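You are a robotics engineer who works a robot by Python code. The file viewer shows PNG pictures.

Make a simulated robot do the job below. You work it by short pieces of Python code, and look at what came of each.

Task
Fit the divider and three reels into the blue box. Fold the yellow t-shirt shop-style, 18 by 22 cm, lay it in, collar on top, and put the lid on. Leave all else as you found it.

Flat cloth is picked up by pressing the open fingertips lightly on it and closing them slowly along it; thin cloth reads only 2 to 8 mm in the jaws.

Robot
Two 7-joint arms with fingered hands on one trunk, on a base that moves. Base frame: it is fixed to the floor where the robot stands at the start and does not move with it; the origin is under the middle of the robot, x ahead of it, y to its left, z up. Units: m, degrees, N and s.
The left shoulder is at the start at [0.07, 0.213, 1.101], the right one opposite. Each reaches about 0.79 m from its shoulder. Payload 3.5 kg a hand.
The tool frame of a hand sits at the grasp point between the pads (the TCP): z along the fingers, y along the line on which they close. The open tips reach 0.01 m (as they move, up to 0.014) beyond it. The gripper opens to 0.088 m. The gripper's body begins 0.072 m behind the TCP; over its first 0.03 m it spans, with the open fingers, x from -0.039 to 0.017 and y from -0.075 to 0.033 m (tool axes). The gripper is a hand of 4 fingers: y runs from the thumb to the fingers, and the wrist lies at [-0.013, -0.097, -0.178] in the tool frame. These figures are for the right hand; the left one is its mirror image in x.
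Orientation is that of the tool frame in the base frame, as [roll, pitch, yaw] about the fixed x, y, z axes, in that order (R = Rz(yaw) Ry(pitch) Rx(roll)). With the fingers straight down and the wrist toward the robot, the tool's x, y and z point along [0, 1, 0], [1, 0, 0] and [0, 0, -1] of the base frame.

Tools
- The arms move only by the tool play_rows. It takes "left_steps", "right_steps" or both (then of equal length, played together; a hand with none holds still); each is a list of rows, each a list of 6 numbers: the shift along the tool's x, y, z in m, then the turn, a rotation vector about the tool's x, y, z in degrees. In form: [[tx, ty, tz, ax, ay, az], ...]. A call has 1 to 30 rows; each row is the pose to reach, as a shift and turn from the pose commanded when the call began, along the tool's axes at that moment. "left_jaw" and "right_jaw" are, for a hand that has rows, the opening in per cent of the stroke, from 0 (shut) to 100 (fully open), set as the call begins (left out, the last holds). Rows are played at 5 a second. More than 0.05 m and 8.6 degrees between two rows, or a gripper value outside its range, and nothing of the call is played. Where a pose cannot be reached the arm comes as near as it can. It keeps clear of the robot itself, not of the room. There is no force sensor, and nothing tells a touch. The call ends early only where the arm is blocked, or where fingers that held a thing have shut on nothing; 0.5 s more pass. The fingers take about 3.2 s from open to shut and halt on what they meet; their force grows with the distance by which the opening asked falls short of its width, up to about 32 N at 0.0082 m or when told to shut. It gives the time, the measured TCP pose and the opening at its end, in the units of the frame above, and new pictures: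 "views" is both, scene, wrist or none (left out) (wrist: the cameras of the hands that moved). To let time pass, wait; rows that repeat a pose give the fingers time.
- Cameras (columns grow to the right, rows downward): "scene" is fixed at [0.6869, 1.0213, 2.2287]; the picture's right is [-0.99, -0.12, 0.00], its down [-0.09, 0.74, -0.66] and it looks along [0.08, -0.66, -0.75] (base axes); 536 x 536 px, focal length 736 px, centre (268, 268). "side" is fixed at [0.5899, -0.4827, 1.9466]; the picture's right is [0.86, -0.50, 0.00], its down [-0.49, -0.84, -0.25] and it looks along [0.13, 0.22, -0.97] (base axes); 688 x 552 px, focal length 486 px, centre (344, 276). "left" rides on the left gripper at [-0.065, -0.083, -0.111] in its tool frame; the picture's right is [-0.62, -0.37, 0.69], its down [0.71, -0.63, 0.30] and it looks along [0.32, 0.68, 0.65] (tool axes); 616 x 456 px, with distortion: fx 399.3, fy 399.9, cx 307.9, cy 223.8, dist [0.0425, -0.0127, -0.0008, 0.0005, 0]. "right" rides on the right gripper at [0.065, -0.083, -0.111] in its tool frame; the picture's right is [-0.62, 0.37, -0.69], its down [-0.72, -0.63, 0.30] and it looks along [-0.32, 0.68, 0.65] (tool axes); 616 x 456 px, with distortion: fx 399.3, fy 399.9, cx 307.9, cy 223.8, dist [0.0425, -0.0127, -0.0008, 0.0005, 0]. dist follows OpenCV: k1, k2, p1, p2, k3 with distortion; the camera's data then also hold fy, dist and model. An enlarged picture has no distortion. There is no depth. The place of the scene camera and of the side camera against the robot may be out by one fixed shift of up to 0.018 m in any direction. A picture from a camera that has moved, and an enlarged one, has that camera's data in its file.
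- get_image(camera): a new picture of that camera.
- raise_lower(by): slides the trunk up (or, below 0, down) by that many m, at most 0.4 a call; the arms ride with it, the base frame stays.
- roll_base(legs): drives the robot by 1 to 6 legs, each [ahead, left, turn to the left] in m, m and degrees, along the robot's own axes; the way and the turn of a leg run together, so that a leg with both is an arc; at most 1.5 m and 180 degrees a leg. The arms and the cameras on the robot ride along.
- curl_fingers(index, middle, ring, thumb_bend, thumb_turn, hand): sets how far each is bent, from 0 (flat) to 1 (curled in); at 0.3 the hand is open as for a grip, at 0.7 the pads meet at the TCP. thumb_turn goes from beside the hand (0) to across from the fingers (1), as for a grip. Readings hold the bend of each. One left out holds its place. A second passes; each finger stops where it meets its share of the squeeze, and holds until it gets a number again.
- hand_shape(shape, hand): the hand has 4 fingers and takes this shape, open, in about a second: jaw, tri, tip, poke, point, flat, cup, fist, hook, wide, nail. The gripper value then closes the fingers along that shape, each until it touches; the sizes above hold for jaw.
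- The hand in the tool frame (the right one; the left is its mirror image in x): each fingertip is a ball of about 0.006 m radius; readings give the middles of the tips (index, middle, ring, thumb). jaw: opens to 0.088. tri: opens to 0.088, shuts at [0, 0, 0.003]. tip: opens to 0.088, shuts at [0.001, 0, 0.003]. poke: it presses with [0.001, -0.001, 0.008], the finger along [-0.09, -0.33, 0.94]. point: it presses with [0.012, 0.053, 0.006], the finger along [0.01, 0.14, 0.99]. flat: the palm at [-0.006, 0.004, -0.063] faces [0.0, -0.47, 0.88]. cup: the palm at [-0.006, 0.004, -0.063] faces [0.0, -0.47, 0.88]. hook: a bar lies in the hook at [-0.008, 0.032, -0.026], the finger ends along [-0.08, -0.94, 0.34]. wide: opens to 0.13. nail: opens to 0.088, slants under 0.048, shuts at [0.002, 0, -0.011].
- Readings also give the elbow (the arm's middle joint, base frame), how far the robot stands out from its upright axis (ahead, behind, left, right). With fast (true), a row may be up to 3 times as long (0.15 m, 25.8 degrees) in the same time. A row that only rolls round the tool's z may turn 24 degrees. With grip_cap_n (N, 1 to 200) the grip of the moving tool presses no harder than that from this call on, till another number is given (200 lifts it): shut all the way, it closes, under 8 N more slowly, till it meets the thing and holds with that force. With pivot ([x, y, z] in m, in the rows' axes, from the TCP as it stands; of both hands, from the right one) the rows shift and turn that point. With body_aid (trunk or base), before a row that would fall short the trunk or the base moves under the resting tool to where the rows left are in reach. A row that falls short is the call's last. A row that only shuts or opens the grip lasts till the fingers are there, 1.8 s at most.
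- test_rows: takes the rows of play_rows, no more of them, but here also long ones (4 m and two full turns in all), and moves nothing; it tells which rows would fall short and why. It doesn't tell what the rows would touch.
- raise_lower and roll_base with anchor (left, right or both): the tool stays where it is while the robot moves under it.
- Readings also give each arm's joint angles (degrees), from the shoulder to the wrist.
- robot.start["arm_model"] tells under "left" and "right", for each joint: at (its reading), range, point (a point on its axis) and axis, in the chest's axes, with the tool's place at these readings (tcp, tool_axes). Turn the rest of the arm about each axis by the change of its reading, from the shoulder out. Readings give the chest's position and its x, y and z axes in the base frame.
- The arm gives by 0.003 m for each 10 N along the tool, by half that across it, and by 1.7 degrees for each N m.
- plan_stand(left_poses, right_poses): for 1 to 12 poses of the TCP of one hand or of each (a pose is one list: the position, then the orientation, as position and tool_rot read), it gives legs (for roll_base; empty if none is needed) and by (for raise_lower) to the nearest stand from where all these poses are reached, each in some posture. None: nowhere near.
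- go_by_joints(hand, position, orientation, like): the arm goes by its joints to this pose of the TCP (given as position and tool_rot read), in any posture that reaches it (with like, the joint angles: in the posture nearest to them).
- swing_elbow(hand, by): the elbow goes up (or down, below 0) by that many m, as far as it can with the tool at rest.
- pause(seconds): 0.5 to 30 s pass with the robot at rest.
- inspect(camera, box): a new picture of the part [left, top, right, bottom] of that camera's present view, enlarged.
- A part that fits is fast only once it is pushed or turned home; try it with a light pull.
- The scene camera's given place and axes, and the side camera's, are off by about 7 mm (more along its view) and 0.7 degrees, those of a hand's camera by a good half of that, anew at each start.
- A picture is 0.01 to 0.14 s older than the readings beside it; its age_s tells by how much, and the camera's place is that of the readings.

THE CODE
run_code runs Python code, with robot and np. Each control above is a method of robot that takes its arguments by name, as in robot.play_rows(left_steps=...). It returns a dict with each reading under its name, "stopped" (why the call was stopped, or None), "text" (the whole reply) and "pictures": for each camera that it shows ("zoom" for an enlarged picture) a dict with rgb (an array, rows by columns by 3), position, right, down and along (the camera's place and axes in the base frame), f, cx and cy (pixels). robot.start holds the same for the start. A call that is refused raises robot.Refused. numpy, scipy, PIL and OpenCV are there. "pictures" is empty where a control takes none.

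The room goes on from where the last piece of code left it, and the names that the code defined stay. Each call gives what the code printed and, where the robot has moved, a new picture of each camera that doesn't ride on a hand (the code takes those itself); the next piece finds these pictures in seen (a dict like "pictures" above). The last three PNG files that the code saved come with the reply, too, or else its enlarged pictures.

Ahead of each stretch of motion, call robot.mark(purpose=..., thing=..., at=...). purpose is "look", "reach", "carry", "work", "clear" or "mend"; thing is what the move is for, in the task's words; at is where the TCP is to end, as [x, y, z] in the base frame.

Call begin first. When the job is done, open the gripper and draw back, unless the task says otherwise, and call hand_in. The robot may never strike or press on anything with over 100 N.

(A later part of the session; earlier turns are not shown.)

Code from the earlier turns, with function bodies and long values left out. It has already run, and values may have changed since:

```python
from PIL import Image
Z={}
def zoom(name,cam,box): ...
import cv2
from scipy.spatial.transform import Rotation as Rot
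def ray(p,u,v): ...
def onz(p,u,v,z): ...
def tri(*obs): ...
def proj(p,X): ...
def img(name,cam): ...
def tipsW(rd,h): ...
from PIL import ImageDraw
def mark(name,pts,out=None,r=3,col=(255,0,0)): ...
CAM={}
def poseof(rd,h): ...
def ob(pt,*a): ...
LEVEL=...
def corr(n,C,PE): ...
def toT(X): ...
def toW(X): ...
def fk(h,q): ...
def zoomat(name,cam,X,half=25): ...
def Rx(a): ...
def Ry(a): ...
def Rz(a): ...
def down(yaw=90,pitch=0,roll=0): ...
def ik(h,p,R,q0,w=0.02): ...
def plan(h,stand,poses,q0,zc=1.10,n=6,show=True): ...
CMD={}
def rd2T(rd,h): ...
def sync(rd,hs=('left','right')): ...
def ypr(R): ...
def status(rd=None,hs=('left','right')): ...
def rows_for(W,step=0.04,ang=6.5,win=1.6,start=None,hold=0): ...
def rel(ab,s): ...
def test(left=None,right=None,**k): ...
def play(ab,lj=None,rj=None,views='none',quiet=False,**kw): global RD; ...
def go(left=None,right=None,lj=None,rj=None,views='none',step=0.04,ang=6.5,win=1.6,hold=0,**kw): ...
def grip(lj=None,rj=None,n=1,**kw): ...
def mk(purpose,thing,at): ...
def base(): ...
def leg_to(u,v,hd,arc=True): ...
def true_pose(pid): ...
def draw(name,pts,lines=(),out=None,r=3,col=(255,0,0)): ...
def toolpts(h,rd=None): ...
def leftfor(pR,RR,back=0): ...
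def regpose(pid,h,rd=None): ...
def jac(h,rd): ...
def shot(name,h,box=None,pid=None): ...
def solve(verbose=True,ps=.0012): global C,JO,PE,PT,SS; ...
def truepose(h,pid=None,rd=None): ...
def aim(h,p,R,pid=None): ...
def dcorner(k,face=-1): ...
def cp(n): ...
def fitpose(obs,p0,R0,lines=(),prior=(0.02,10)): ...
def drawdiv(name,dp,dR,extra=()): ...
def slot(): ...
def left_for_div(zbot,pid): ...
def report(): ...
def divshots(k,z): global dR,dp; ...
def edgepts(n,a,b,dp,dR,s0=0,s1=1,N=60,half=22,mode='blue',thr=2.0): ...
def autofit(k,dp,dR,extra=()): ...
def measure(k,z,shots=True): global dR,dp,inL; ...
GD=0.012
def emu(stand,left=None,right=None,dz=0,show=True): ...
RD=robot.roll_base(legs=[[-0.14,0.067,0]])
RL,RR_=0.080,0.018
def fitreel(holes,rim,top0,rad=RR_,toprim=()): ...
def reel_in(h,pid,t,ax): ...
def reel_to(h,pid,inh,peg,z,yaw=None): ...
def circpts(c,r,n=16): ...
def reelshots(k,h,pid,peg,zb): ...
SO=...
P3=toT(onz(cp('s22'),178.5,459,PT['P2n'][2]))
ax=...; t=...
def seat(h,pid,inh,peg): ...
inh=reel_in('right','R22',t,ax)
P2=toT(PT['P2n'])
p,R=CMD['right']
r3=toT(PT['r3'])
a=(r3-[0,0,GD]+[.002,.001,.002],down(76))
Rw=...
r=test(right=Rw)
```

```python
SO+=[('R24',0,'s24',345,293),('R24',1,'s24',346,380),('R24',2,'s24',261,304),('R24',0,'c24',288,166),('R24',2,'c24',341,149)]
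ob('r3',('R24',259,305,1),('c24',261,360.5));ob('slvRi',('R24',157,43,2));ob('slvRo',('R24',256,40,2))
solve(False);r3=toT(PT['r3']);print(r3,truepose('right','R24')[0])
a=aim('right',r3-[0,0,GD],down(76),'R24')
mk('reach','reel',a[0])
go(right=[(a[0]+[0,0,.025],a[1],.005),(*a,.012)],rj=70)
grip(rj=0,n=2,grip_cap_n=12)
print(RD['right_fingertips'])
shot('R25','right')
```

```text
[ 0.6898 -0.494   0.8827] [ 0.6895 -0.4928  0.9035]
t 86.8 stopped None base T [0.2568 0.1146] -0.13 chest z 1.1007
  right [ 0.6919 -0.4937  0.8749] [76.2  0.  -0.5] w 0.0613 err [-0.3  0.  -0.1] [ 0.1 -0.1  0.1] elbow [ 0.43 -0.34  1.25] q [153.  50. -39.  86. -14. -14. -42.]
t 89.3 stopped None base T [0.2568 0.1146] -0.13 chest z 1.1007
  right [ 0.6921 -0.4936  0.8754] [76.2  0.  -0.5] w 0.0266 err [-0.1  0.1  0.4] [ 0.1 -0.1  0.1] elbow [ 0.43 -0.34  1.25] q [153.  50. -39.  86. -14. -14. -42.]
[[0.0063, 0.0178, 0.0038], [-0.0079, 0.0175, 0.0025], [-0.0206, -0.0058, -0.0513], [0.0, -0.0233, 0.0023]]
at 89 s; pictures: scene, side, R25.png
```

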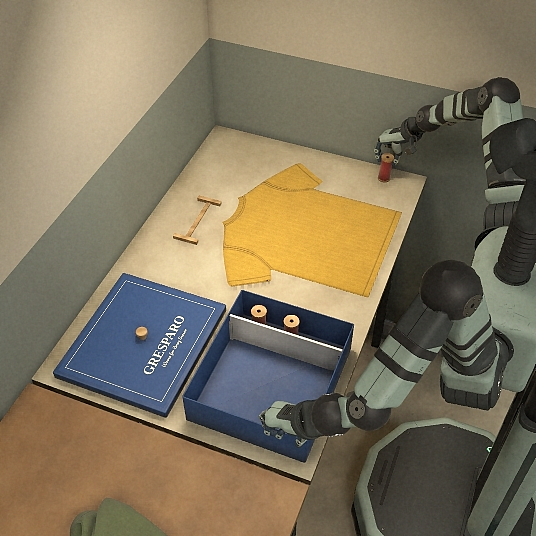

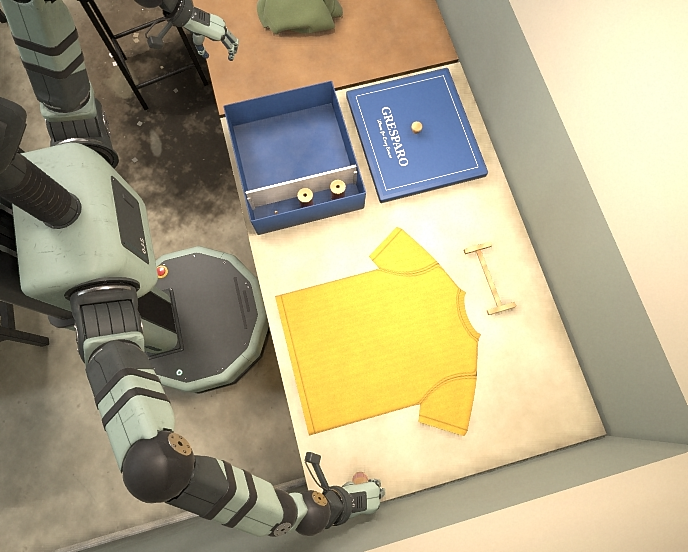

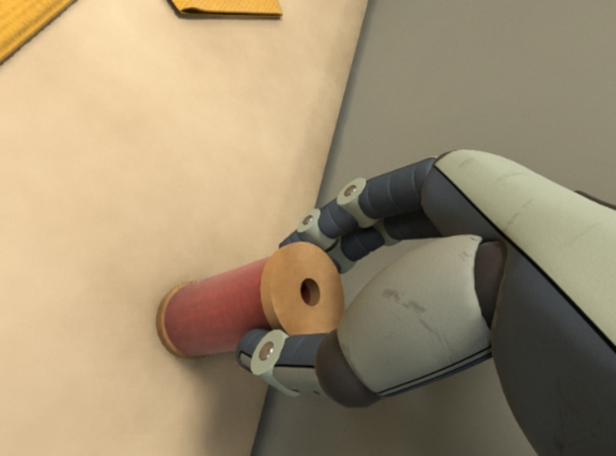

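```python
p,R=CMD['right']
Rw=[(p+[0,.004,.035],R,.02),([.72,-.40,.95],down(82)),([.77,-.18,.975],down(98)),([.73,.06,.985],down(112)),([.656,.163,.982],down(115))]
r=test(right=Rw)
if 'every row' in r['text']:
    mk('carry','reel',Rw[-1][0])
    go(right=Rw,step=.038,win=2)
    shot('R26','right')
    zoomat('s26','side',toW(CMD['right'][0]+[0,0,-.02]),46)
    zoomat('c26','scene',toW(CMD['right'][0]+[0,0,-.0]),45)
```

```text
21 rows; every row is in reach
right fingertips at the last pose, as now bent (base frame): [[0.692, 0.002, 0.977], [0.693, -0.013, 0.978], [0.673, -0.03, 1.032], [0.653, -0.013, 0.978]]
t 94.4 stopped None base T [0.2568 0.1146] -0.13 chest z 1.1014
  right [0.6553 0.164  0.9822] [114.9  -0.1   0.3] w 0.0262 err [-0.7  1.   0.2] [-0.3 -0.  -0.1] elbow [ 0.45 -0.05  1.37] q [160.  -5.  50. 124.  24.  -2.  11.]
at 94 s; pictures: scene, side, R26.png, s26.png, c26.png
```

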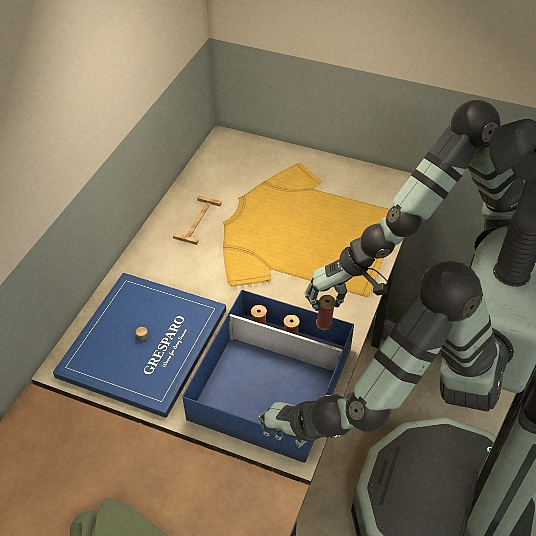

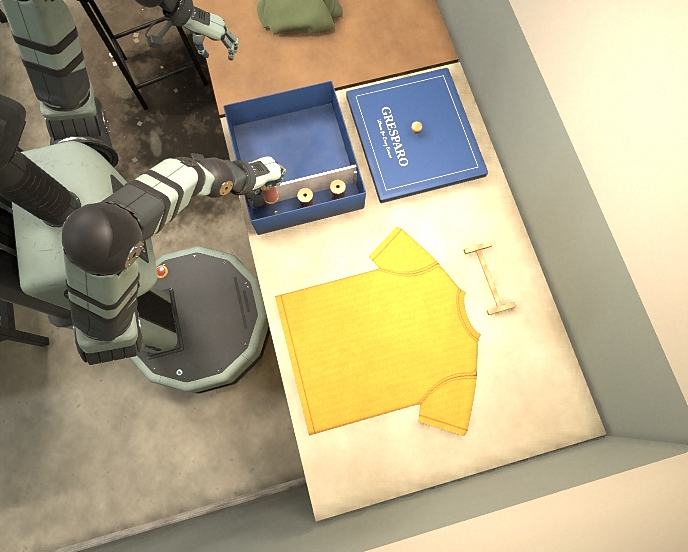

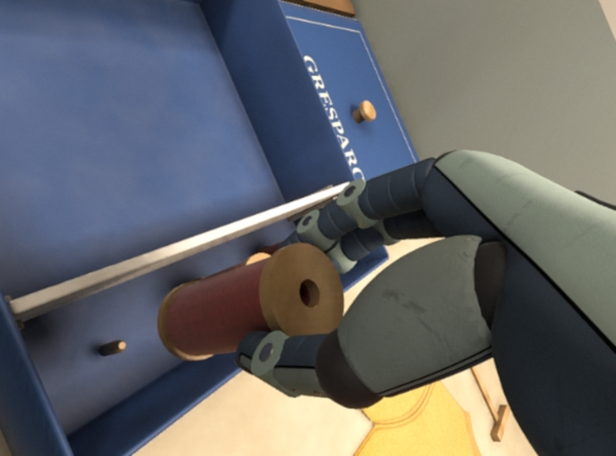

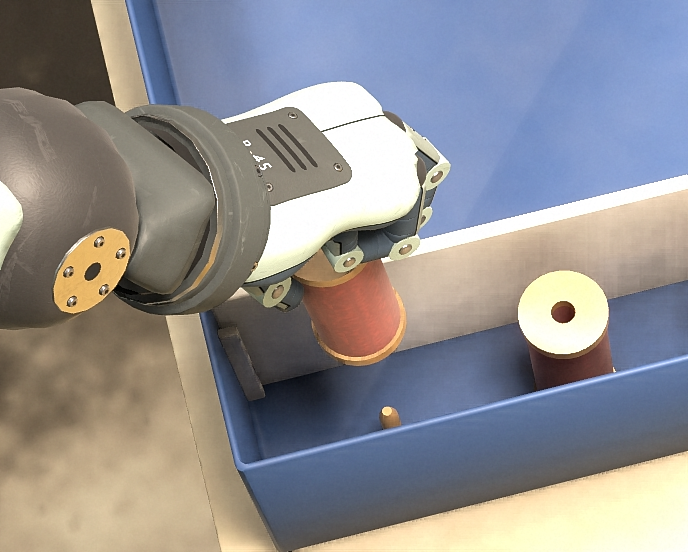

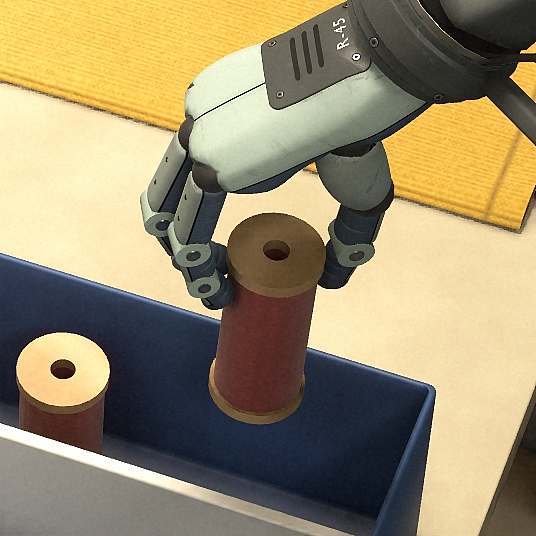

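```python
SO+=[('R26',0,'s26',293,115),('R26',1,'s26',337.5,167),('R26',3,'s26',269,188),('R26',0,'c26',280,95),('R26',1,'c26',272,44),('R26',2,'c26',356,57)]
ob('P3n',('s26',387,411),('R26',122,345,1));PT['P3n']=PT['P3'].copy();LEVEL[0][0].append('P3n')
ob('knob',('R26',367,110,2));ob('l2',('R26',362,33,1.5))
ob('rt26',('c26',276,250),('R26',310,292.5,1));PT['rt26']=toW(CMD['right'][0]+[0,0,.012])
ob('q2',('c26',63,369),('s26',563.5,312));PT['q2']=PT['P2n']+[0,0,.052]
solve(False);print(toT(PT['P3n']),toT(PT['rt26']),toT(PT['q2']),PE['R26'][:3])
t,ax=fitreel([('c26',276,250),('R26',310,292.5)],[('s26',362,365),('s26',316,332),('s26',406,320),('c26',256,424),('c26',209,385),('c26',305,387),('R26',157,322),('R26',188,361)],toT(PT['rt26']))
inh=reel_in('right','R26',t,ax);P3=toT(PT['P3n'])
if np.linalg.norm((t+ax*RL-P3)[:2])<.008:
    seat('right','R26',inh,P3)
    reelshots('27','right','R26',P3,.8068)
```

```text
[0.6546 0.164  0.8332] [0.6529 0.1648 0.9964] [0.7337 0.1633 0.8863] [ 0.0013 -0.      0.0012]
res [-0.3  0.2 -0.2  0.2  0.5  1.9 -0.1 -0.9  0.4 -1.4 -0.1 -0.3] r 0.017934347404609276
top [0.653  0.1647 0.9961] bottom [0.6555 0.1659 0.9162] tilt [1.78 0.84]
t 97.1 stopped None base T [0.2568 0.1146] -0.13 chest z 1.1015
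  right [0.6572 0.1618 0.8925] [115.   -1.8   0.2] w 0.0262 err [ 0.1 -0.3 -0.3] [-0.1 -0.2 -0. ] elbow [ 0.51 -0.02  1.32] q [145. -12.  46. 123.  27.  12.  11.]
t 98.6 stopped None base T [0.2568 0.1146] -0.13 chest z 1.1006
  right [0.657  0.1622 0.8717] [115.   -1.7   0.1] w 0.0268 err [-0.1  0.1  1.4] [ 0.  -0.3 -0. ] elbow [ 0.52 -0.02  1.31] q [140. -12.  46. 123.  28.  16.  11.]
at 99 s; pictures: scene, side, R27.png, s27.png, c27.png
```

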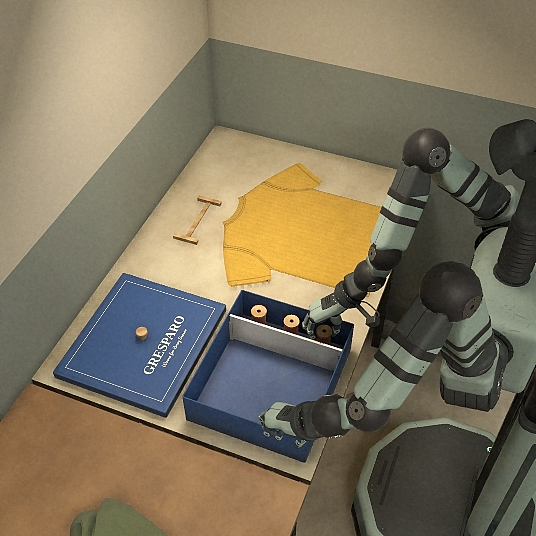

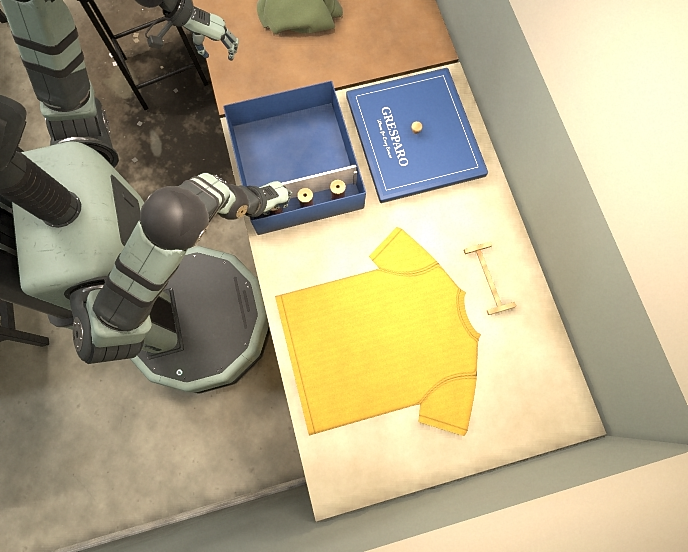

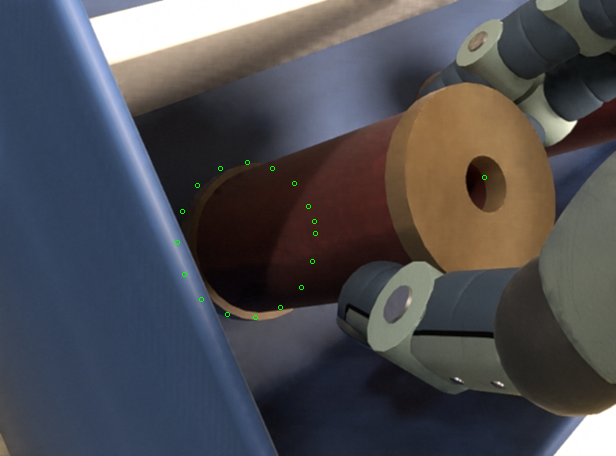

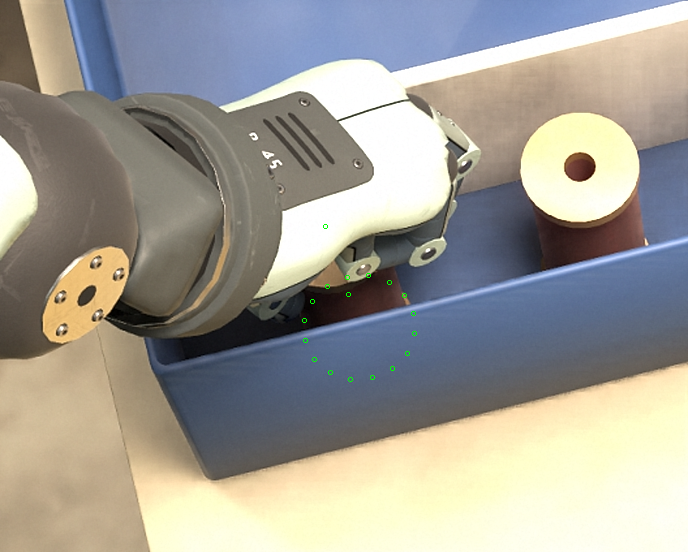

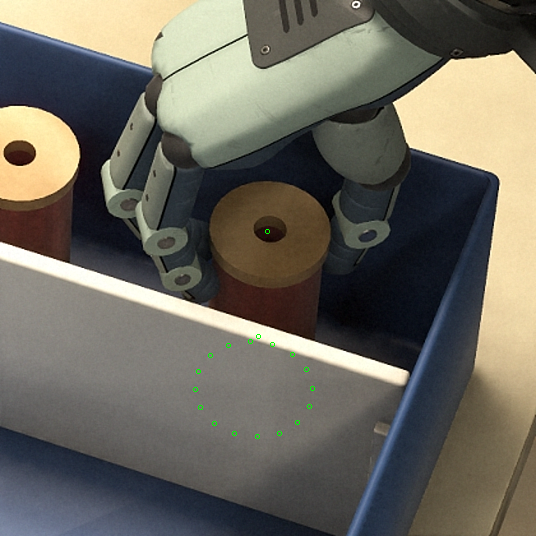

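```python
zoomat('col_side','side',toW([1.02,-.2,.805]),46)
zoomat('col_scene','scene',toW([1.02,-.2,.805]),40)
def ortho(name,cam='side',z=0.805,box=(0.55,1.15,-0.55,0.15),res=0.001,grid=0.05,pts=(),zoomed=True,rect=None):
    "top view in table axes: up = +u, left = +v"
    u0,u1,v0,v1=box
    if zoomed:
        c=np.array([proj(cp(cam+'0'),toW([u,v,z])) for u in(u0,u1) for v in(v0,v1)]);H,W=Z[cam+'0']['rgb'].shape[:2]
        b=[max(0,int(c[:,0].min())),max(0,int(c[:,1].min())),min(W,int(c[:,0].max())+1),min(H,int(c[:,1].max())+1)]
        Z[name+'_raw']=robot.inspect(camera=cam,box=b)['pictures']['zoom'];CAM[name+'_raw']=(cam,None)
    p=cp(name+'_raw');U=np.arange(u1,u0,-res);V=np.arange(v1,v0,-res);UU,VV=np.meshgrid(U,V,indexing='ij')
    X=toW(np.stack([UU,VV,np.full_like(UU,z)],-1))-p['position'];zz=X@p['along']
    mx=(p['cx']+p['f']*(X@p['right'])/zz-.5).astype('float32');my=(p['cy']+p['f']*(X@p['down'])/zz-.5).astype('float32')
    o=cv2.remap(p['rgb'],mx,my,cv2.INTER_CUBIC);ORT[name]=(o,U,V);im=Image.fromarray(o);d=ImageDraw.Draw(im,'RGBA')
    for u in np.arange(np.ceil(u0/grid)*grid,u1,grid): y=(u1-u)/res;d.line([(0,y),(len(V),y)],fill=(0,0,0,50));d.text((2,y-11),'%.2f'%u,fill=(200,0,0))
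    for v in np.arange(np.ceil(v0/grid)*grid,v1,grid): x=(v1-v)/res;d.line([(x,0),(x,len(U))],fill=(0,0,0,50));d.text((x+2,2),'%.2f'%v,fill=(200,0,0))
    for u,v in pts: x,y=(v1-v)/res,(u1-u)/res;d.ellipse([x-3,y-3,x+3,y+3],outline=(0,0,255))
    if rect: d.rectangle([(v1-rect[3])/res,(u1-rect[1])/res,(v1-rect[2])/res,(u1-rect[0])/res],outline=(0,0,255))
    im.save(name+'.png')
ORT={}
ortho('o1',box=(0.55,1.10,-0.5,0.1),res=.0008)
for n in ['hemL','hemR','pitL','pitR','slvLi','slvLo','slvRi','slvRo','colL','colR']: print(n,toT(PT[n]))
```

```text
hemL [ 0.6022 -0.0381  0.8054]
hemR [ 0.602  -0.3697  0.8048]
pitL [ 0.8646 -0.0362  0.8055]
pitR [ 0.8626 -0.3712  0.8051]
slvLi [ 0.8482 -0.0009  0.8055]
slvLo [0.9405 0.0554 0.8048]
slvRi [ 0.8499 -0.4075  0.8054]
slvRo [ 0.9394 -0.4632  0.8051]
colL [ 1.0529 -0.1501  0.8041]
colR [ 1.0522 -0.2561  0.8051]
at 99 s; pictures: col_side.png, col_scene.png, o1.png
```

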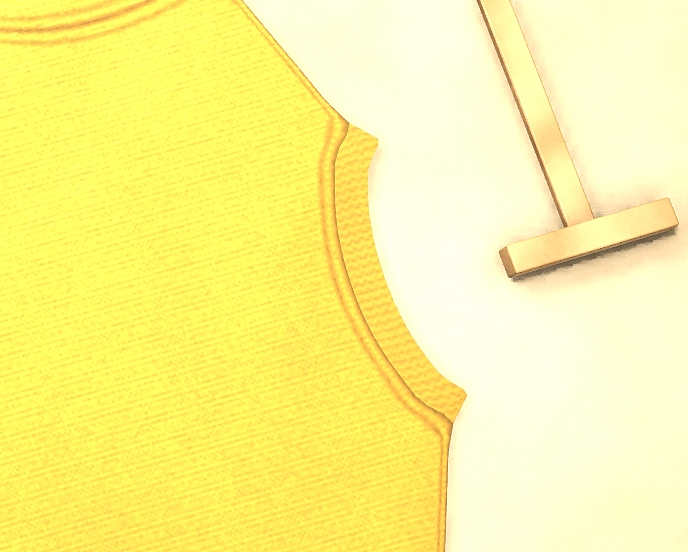

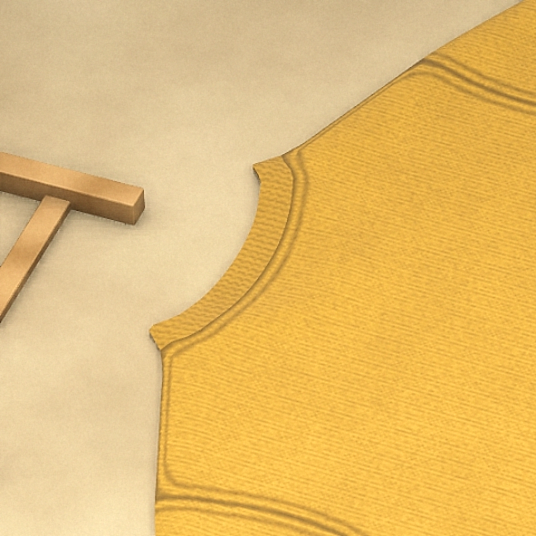

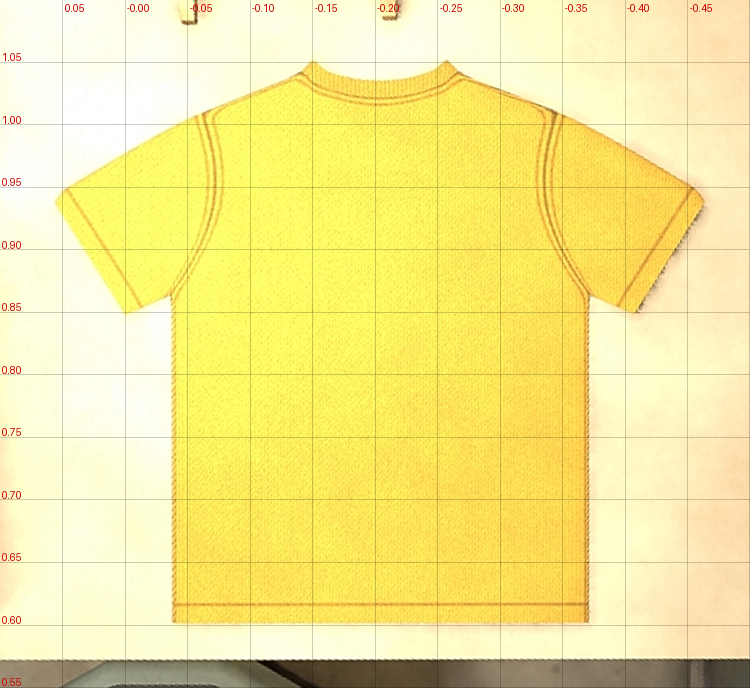

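```python
VC=-0.2037
def foldpath(p,vf,R0,R1,hk=.75,n=5,z0=.811,z1=.822):
    r=p[1]-vf;out=[]
    for s in np.linspace(0,1,n+1)[1:]:
        R=Rot.from_rotvec(Rot.from_matrix(R1@R0.T).as_rotvec()*s).as_matrix()@R0
        out.append((np.array([p[0],vf+r*np.cos(np.pi*s),z0+(z1-z0)*s+hk*abs(r)*np.sin(np.pi*s)]),R))
    return out
def seq(S):
    c=toT(RD['chest position']);d=np.array([S[0]-c[0],S[1]-c[1],0])
    l0=CMD['left'][0]+d;r0=CMD['right'][0]+d+[0,0,.09]
    L=[(l0,down(75)),([.66,.15,.97],down(55)),([.625,-.055,.86],down(40)),([.625,-.055,.811],down(40))]+foldpath([.625,-.055],VC+.09,down(40),down(40),n=3)
    R=[(r0,down(115)),([.85,-.04,.93],down(120)),([.925,.025,.86],down(125)),([.925,.025,.811],down(125))]+foldpath([.925,.025],VC+.09,down(125),down(115),n=3)
    L+=[([.625,-.25,.87],down(25)),([.625,-.355,.811],down(20))]+foldpath([.625,-.355],VC-.09,down(20),down(20),n=3)
    R+=[([.925,-.35,.87],down(90)),([.925,-.432,.811],down(75))]+foldpath([.925,-.432],VC-.09,down(75),down(85),n=3)
    return L,R
for S in[(0.35,-0.11,0),(0.33,-0.08,0),(0.35,-0.14,0),(0.31,-0.05,0)]:
    for dz in(0,.05): print(dz,end=' ');emu(S,*seq(S),dz=0) if dz==0 else None
```

```text
0 (0.35, -0.11, 0) left hand would fall short: row 2, 3, 4, 5, 6, 7, 8, 9, 10, 11, 12 (row 2: joint 4 at its end (1 is at the shoulder); short by 0.046 m and 6.0 degrees; the last pose is in reach with the trunk moved by 0.1 m; with body_aid the robot looks for a place from which the rows are in reach)
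0.05 0 (0.33, -0.08, 0) left hand would fall short: row 2, 3, 4, 5, 6, 7, 8, 9, 10, 11, 12 (row 2: joint 4 at its end (1 is at the shoulder); short by 0.052 m and 6.0 degrees; the last pose is in reach with the trunk moved by 0.1 m; with body_aid the robot looks for a place from which the rows are in reach)
0.05 0 (0.35, -0.14, 0) left hand would fall short: row 2, 3, 4, 5, 6, 7, 8, 9, 10, 11, 12 (row 2: joint 4 at its end (1 is at the shoulder); short by 0.017 m and 3.0 degrees; the last pose is in reach with the trunk moved by 0.1 m; with body_aid the robot looks for a place from which the rows are in reach)
0.05 0 (0.31, -0.05, 0) left hand would fall short: row 2, 3, 4, 5, 6, 7, 8, 9, 10, 11, 12 (row 2: joint 4 at its end (1 is at the shoulder); short by 0.058 m and 6.0 degrees; the last pose is in reach with the trunk moved by 0.1 m; with body_aid the robot looks for a place from which the rows are in reach)
0.05
at 99 s; pictures: scene, side
```

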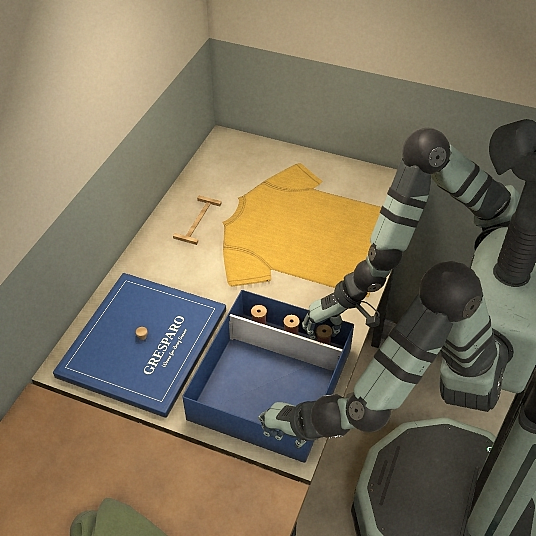

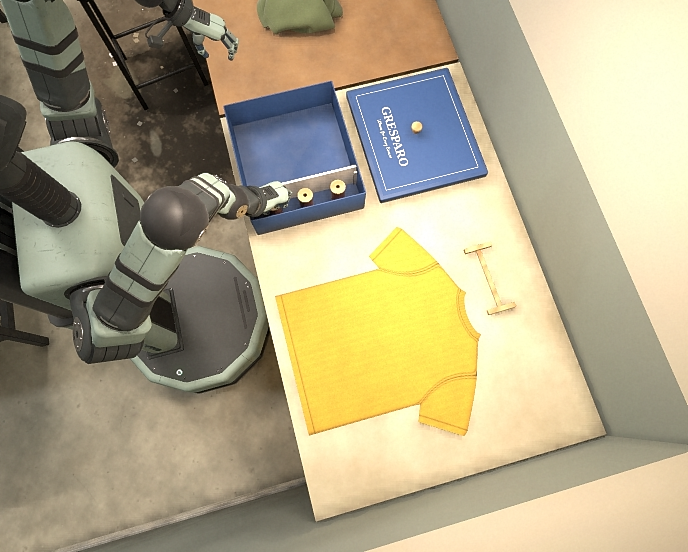

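```python
import re
def seq(S,dz,yl=(40,20),yr=(125,75),part='LR'):
    c=toT(RD['chest position']);d=np.array([S[0]-c[0],S[1]-c[1],dz])
    l0=CMD['left'][0]+d;r0=CMD['right'][0]+d+[0,0,.07]
    L=[(l0+[.05,-.05,-.05],down(75)),([.70,.10,.93],down(55)),([.625,-.055,.85],down(yl[0]))]
    R=[(r0,down(115)),([.85,-.04,.93],down(120)),([.925,.025,.85],down(yr[0]))]
    if 'L' in part:
        L+=[([.625,-.055,.811],down(yl[0]))]+foldpath([.625,-.055],VC+.09,down(yl[0]),down(yl[0]),n=3)
        R+=[([.925,.025,.811],down(yr[0]))]+foldpath([.925,.025],VC+.09,down(yr[0]),down(yr[0]-10),n=3)
    if 'R' in part:
        L+=[([.625,-.25,.86],down(yl[1])),([.625,-.355,.811],down(yl[1]))]+foldpath([.625,-.355],VC-.09,down(yl[1]),down(yl[1]),n=3)
        R+=[([.925,-.35,.87],down(90)),([.925,-.432,.811],down(yr[1]))]+foldpath([.925,-.432],VC-.09,down(yr[1]),down(yr[1]+10),n=3)
    return L,R
def short(t): return re.sub(r'; (with body_aid|the last pose|another posture|no clear)[^\n]*','',t)
for S in[(0.35,-0.11,0),(0.33,-0.14,0),(0.35,-0.16,0),(0.30,-0.05,0),(0.33,-0.10,-10)]:
    for dz in(.06,.12): print(S,dz,short(emu(S,*seq(S,dz),dz=dz,show=False)))
```

```text
(0.35, -0.11, 0) 0.06 left hand would fall short: row 2, 3, 4, 5, 6, 7, 8, 9, 10, 11, 12 (row 2: joint 4 at its end (1 is at the shoulder); short by 0.036 m and 4.0 degrees
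(0.35, -0.11, 0) 0.12 every row is in reach
(0.33, -0.14, 0) 0.06 left hand would fall short: row 3, 4, 5, 6, 7, 8, 9, 10, 11, 12 (row 3: joint 4 at its end (1 is at the shoulder); short by 0.148 m and 11.0 degrees
right hand would fall short: row 4 (row 4: the arm would meet the robot's body; short by 0.004 m and 0.0 degrees
(0.33, -0.14, 0) 0.12 right hand would fall short: row 3, 4 (row 3: joint 2 at its end (1 is at the shoulder); short by 0.009 m and 0.0 degrees
(0.35, -0.16, 0) 0.06 left hand would fall short: row 3, 4, 5, 6, 7, 8, 9 (row 3: joint 4 at its end (1 is at the shoulder); short by 0.176 m and 14.0 degrees
(0.35, -0.16, 0) 0.12 right hand would fall short: row 3, 4 (row 3: joint 2 at its end (1 is at the shoulder); short by 0.008 m and 0.0 degrees
(0.3, -0.05, 0) 0.06 left hand would fall short: row 9, 10 (row 9: the arm would meet the robot's body; short by 0.033 m and 0.0 degrees
(0.3, -0.05, 0) 0.12 left hand would fall short: row 9, 10 (row 9: the arm would meet the robot's body; short by 0.039 m and 0.0 degrees
(0.33, -0.1, -10) 0.06 left hand would fall short: row 2, 3, 4, 5, 6, 7, 8, 9, 10, 11, 12 (row 2: joint 4 at its end (1 is at the shoulder); short by 0.079 m and 10.0 degrees
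right hand would fall short: row 3, 4, 5 (row 3: joint 2 at its end (1 is at the shoulder); short by 0.025 m and 1.0 degrees
(0.33, -0.1, -10) 0.12 left hand would fall short: row 2, 3, 4, 5, 6, 7 (row 2: joint 4 at its end (1 is at the shoulder); short by 0.075 m and 7.0 degrees
right hand would fall short: row 3, 4, 5 (row 3: joint 2 at its end (1 is at the shoulder); short by 0.031 m and 1.0 degrees
at 99 s; pictures: scene, side
```

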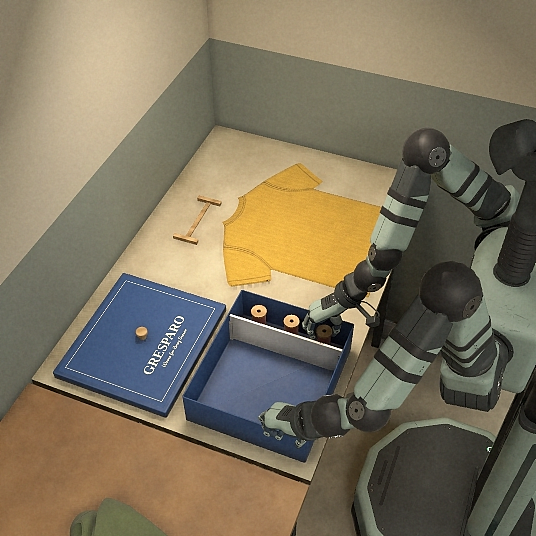

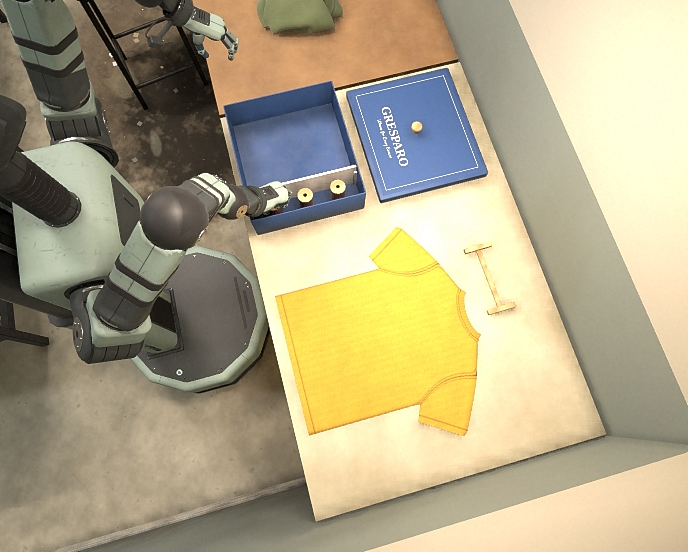

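```python
for S in[(0.34,-0.10,0),(0.36,-0.10,0),(0.36,-0.12,0),(0.34,-0.12,0),(0.35,-0.09,0)]:
    print(S,short(emu(S,*seq(S,.13),dz=.13,show=False)))
p,R=CMD['right']
mk('clear','reel',p+[0,0,.13])
go(right=[(p+[0,0,.002],R,.002)],rj=50,win=1,hold=2)
RD=robot.raise_lower(by=0.13);sync(RD);status()
zoom('bx28','side',[225,140,385,240]);CAM['bx28']=('side',None)
```

```text
(0.34, -0.1, 0) every row is in reach
(0.36, -0.1, 0) left hand would fall short: row 3 (row 3: joint 4 at its end (1 is at the shoulder); short by 0.155 m and 12.0 degrees
(0.36, -0.12, 0) every row is in reach
(0.34, -0.12, 0) right hand would fall short: row 4 (row 4: the arm would meet the robot's body; short by 0.006 m and 0.0 degrees
(0.35, -0.09, 0) left hand would fall short: row 9 (row 9: the arm would meet the robot's body; short by 0.005 m and 0.0 degrees
t 100.7 stopped None base T [0.2568 0.1146] -0.13 chest z 1.1005
  right [0.6568 0.1617 0.8717] [115.   -1.8   0.1] w 0.0442 err [-0.4 -0.4 -0.6] [-0.  -0.2 -0. ] elbow [ 0.52 -0.02  1.31] q [140. -12.  46. 123.  28.  16.  11.]
t 102.9 stopped None base T [0.2568 0.1146] -0.13 chest z 1.2317
  left [0.6209 0.5007 1.1291] [75.1  0.2  0. ] w 0.0433 err [0. 0. 0.] [0. 0. 0.] elbow [0.4  0.39 1.51] q [168.   8. -58. 130. -44. -18. -51.]
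  right [0.6571 0.1621 1.0012] [115.   -1.9   0.1] w 0.0442 err [0. 0. 0.] [0. 0. 0.] elbow [ 0.53 -0.02  1.44] q [140. -12.  46. 123.  28.  16.  11.]
at 103 s; pictures: scene, side, bx28.png
```

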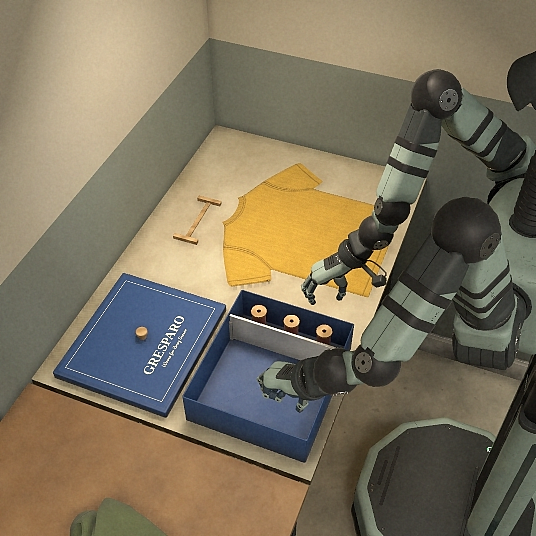

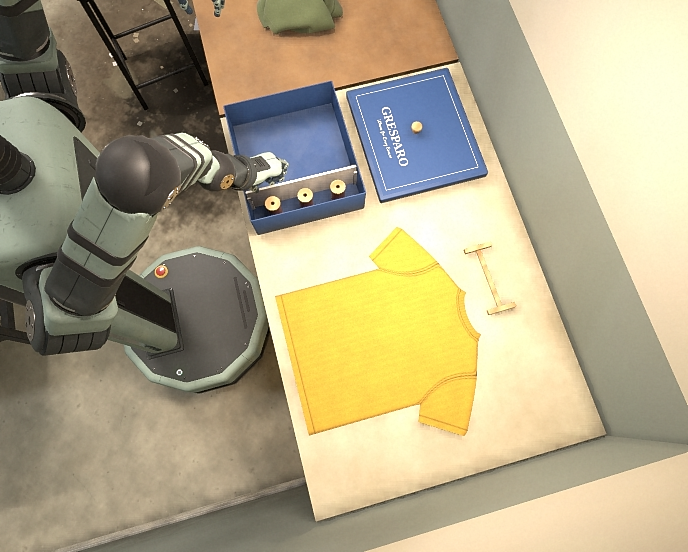

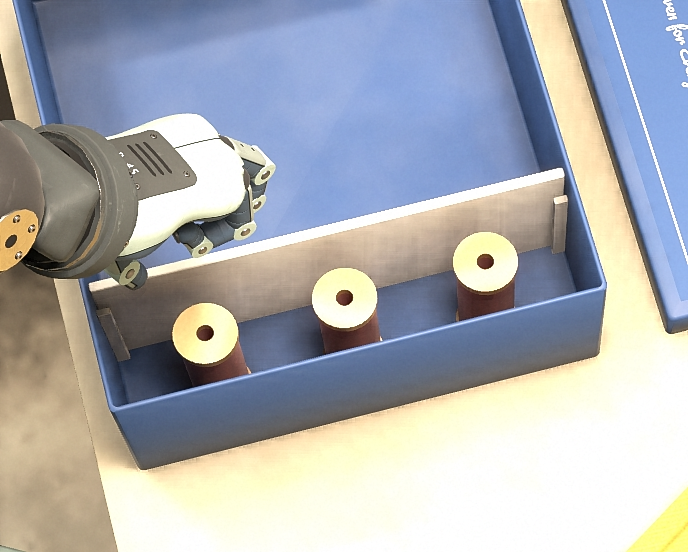

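```python
mk('reach','yellow t-shirt',[.925,.025,.811])
RD=robot.roll_base(legs=[leg_to(0.31,-0.055,0)])
RD=robot.hand_shape(shape='jaw',hand='left');RD=robot.hand_shape(shape='jaw',hand='right')
sync(RD);status()
GLn=np.array([0.6215,-0.056]);GLf=np.array([0.922,0.024])
Lw=[([.70,.16,1.0],down(58)),([.64,-.03,.89],down(43)),([*GLn,.835],down(40))]
Rw=[([.80,.0,.96],down(118)),([.91,.02,.88],down(123)),([*GLf,.835],down(125))]
r=test(left=Lw+[([*GLn,.811],down(40))]+foldpath(GLn,VC+.09,down(40),down(30,-25)),right=Rw+[([*GLf,.811],down(125))]+foldpath(GLf,VC+.09,down(125),down(135,25)))
```

```text
t 106.8 stopped None base T [ 0.3144 -0.0537] 0.07 chest z 1.2314
  left [0.672  0.3345 1.1296] [75.3  0.2  0. ] w 0.0879 err [0. 0. 0.] [0. 0. 0.] elbow [0.45 0.22 1.51] q [168.   8. -58. 130. -44. -18. -51.]
  right [ 0.7099 -0.0037  1.0015] [115.2  -1.8   0.1] w 0.0833 err [0. 0. 0.] [0. 0. 0.] elbow [ 0.58 -0.18  1.44] q [140. -12.  46. 123.  28.  16.  11.]
25 rows; every row is in reach
left fingertips at the last pose, as now bent (base frame): [[0.564, -0.366, 0.798], [0.578, -0.363, 0.797], [0.592, -0.36, 0.799], [0.546, -0.279, 0.841]]
right fingertips at the last pose, as now bent (base frame): [[0.866, -0.449, 0.841], [0.872, -0.462, 0.84], [0.874, -0.477, 0.838], [0.79, -0.499, 0.799]]
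at 107 s; pictures: scene, side
```

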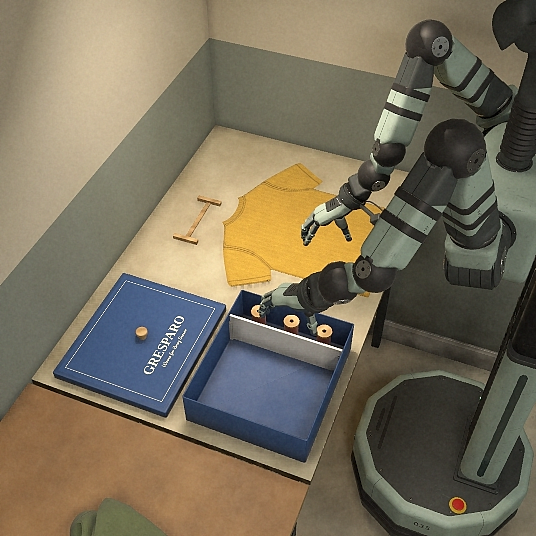

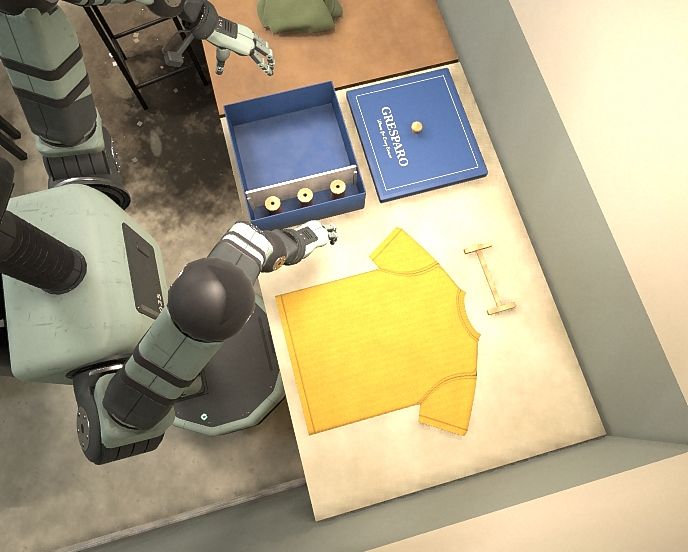

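```python
status()
GLn=np.array([0.621,-0.0596]);GLf=np.array([0.924,0.029])
Lw=[([.70,.16,1.0],down(58)),([.64,-.03,.89],down(43)),([*GLn,.835],down(40),.025)]
Rw=[([.80,.0,.96],down(118)),([.91,.02,.88],down(123)),([*GLf,.835],down(125),.025)]
r=test(left=Lw,right=Rw)
if 'every row' in r['text']:
    mk('reach','yellow t-shirt',[*GLf,.811])
    go(left=Lw,right=Rw,lj=38,rj=38,win=2)
    print(RD['left_fingertips'],RD['right_fingertips'])
    shot('L30','left');shot('R30','right')
    zoomat('c30','scene',toW([.77,-.02,.87]),90)
```

```text
t 106.8 stopped None base T [ 0.3144 -0.0537] 0.07 chest z 1.2314
  left [0.672  0.3345 1.1296] [75.3  0.2  0. ] w 0.0879 err [0. 0. 0.] [0. 0. 0.] elbow [0.45 0.22 1.51] q [168.   8. -58. 130. -44. -18. -51.]
  right [ 0.7099 -0.0037  1.0015] [115.2  -1.8   0.1] w 0.0833 err [0. 0. 0.] [0. 0. 0.] elbow [ 0.58 -0.18  1.44] q [140. -12.  46. 123.  28.  16.  11.]
16 rows; every row is in reach
left fingertips at the last pose, as now bent (base frame): [[0.602, -0.261, 0.832], [0.615, -0.256, 0.831], [0.628, -0.25, 0.833], [0.564, -0.17, 0.833]]
right fingertips at the last pose, as now bent (base frame): [[0.946, -0.184, 0.833], [0.95, -0.198, 0.832], [0.949, -0.213, 0.833], [0.854, -0.223, 0.834]]
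t 110.4 stopped None base T [ 0.3144 -0.0537] 0.07 chest z 1.2319
  left [ 0.6204 -0.0608  0.8341] [40.3 -0.2  0. ] w 0.0331 err [-0.6 -1.2 -0.9] [0.2 0.1 0.3] elbow [0.67 0.1  1.28] q [104. -10.  23. 126.  -4.  51. -42.]
  right [0.924  0.0285 0.8344] [124.8   0.1  -0.1] w 0.0334 err [-0.  -0.5 -0.6] [ 0.1 -0.  -0.2] elbow [ 0.66 -0.17  1.2 ] q [ 89. -17.  23.  46.   9.  -7. -29.]
[[-0.005, 0.0231, 0.0032], [0.0088, 0.0226, 0.0032], [0.0227, 0.0239, 0.0011], [-0.0003, -0.0233, 0.0026]] [[0.0052, 0.0221, 0.0031], [-0.0087, 0.0227, 0.0035], [-0.0232, 0.0248, -0.0003], [-0.0003, -0.0231, 0.0022]]
at 110 s; pictures: scene, side, L30.png, R30.png, c30.png
```

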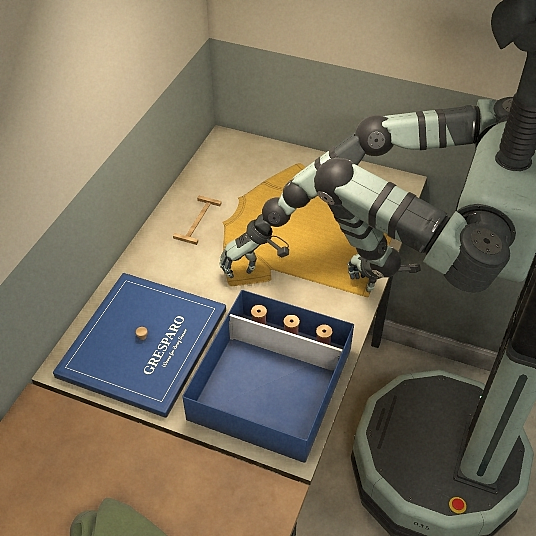

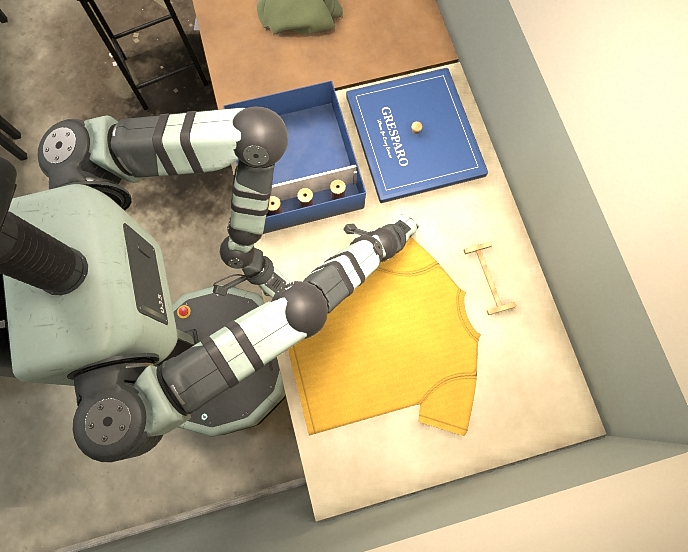

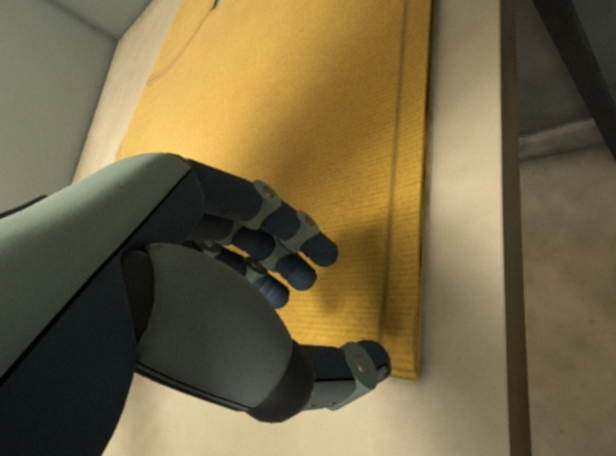

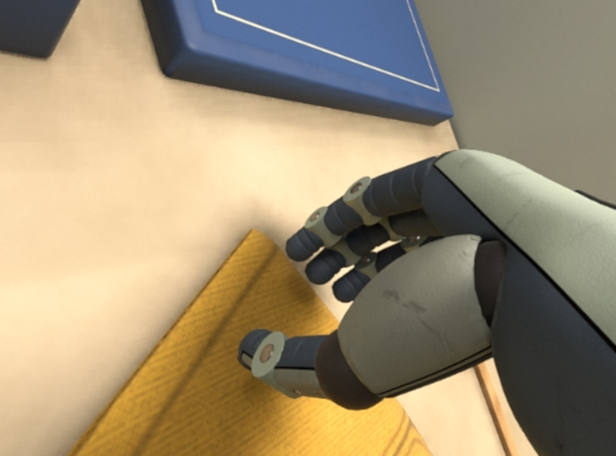

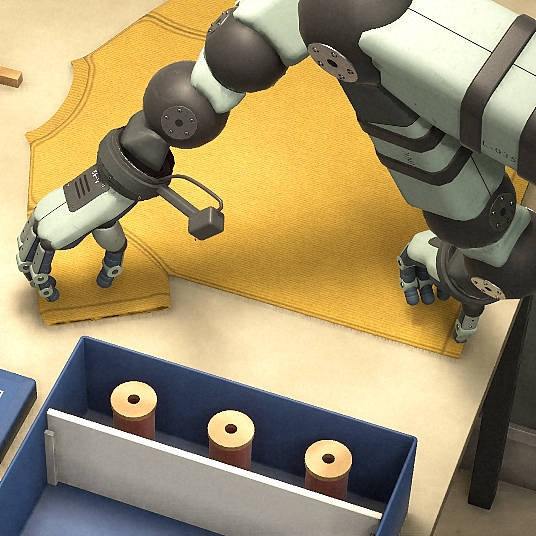

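```python
ob('hemL',('L30',418,377,2));ob('slvLo',('R30',254,228,2));ob('l4',('R30',215,11,1.5));ob('l3',('R30',438,91,1.5))
solve(False)
for h,pid in(('left','L30'),('right','R30')):
    tp,tR=truepose(h,pid);print(h,tp,ypr(tR),(toT(PE[pid][:3])*1000).round(1));print(tp+np.array(RD[h+'_fingertips'])@tR.T)
print(toT(PT['hemL']),toT(PT['slvLo']),toT(PT['b2low']))
print('table z from reels',PT['r3'][2]-.08,'rim',PT['b1'][2])
def landing(n,h,pid,z=.805):
    tp,tR=truepose(h,pid);T=tp+np.array(RD[h+'_fingertips'])@tR.T;T[:,2]=z;draw(n,[toW(x) for x in T],r=8,col=(0,0,255))
landing('L30','left','L30');landing('R30','right','R30')
```

```text
left [ 0.6221 -0.0594  0.8321] [40.5  0.  -0.6] [ 1.7  1.4 -2. ]
[[ 0.6333 -0.0802  0.8289]
 [ 0.6435 -0.0708  0.829 ]
 [ 0.6549 -0.0628  0.8313]
 [ 0.6068 -0.0418  0.8295]]
right [0.9246 0.0236 0.8315] [124.5   0.3   0.2] [ 0.6 -4.9 -2.9]
[[0.9399 0.0404 0.8286]
 [0.9483 0.0293 0.8282]
 [0.9582 0.0186 0.832 ]
 [0.9058 0.0103 0.8292]]
[ 0.6021 -0.0383  0.8051] [0.9403 0.0561 0.8048] [0.5968 0.127  0.803 ]
table z from reels 0.8021468365717777 rim 0.8961970113505319
at 110 s; pictures: L30.png, R30.png
```

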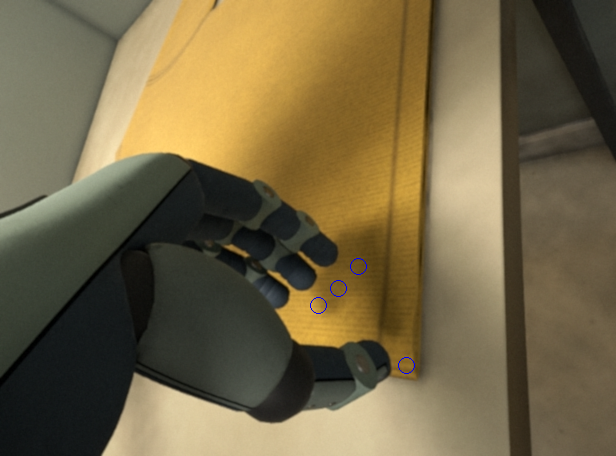

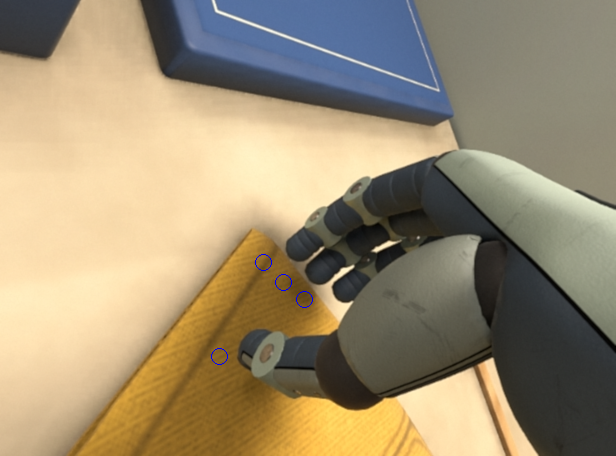

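```python
a=aim('left',[.623,-.061,.8112],down(40,0.5),'L30');b=aim('right',[.9245,.027,.8112],down(125,0.8),'R30')
mk('reach','yellow t-shirt',b[0])
go(left=[(a[0]+[0,0,.006],a[1],.012),(*a,.004)],right=[(b[0]+[0,0,.006],b[1],.012),(*b,.004)],win=1.2)
print(RD['left_fingertips'],RD['right_fingertips'])
shot('L31','left',[250,200,500,420]);shot('R31','right',[140,190,390,410])
```

```text
t 111.5 stopped None base T [ 0.3144 -0.0537] 0.07 chest z 1.2323
  left [ 0.6216 -0.0618  0.8141] [39.5  0.4  0.2] w 0.0331 err [-0.3 -0.6 -0. ] [ 0.3 -0.3 -0.1] elbow [0.67 0.1  1.26] q [100. -10.  20. 123. -10.  51. -48.]
  right [0.9247 0.0325 0.8168] [125.3   0.7   0. ] w 0.0339 err [0.8 0.2 2.1] [ 0.  -0.3 -0.2] elbow [ 0.65 -0.16  1.18] q [ 84. -18.  22.  40.   8.  -8. -30.]
[[-0.005, 0.0231, 0.0032], [0.0088, 0.0226, 0.0032], [0.0227, 0.0239, 0.0011], [-0.0003, -0.0233, 0.0026]] [[0.0052, 0.0221, 0.0031], [-0.0094, 0.0227, 0.0029], [-0.0232, 0.0248, -0.0003], [0.0002, -0.0239, 0.002]]
at 111 s; pictures: scene, side, L31.png, R31.png
```

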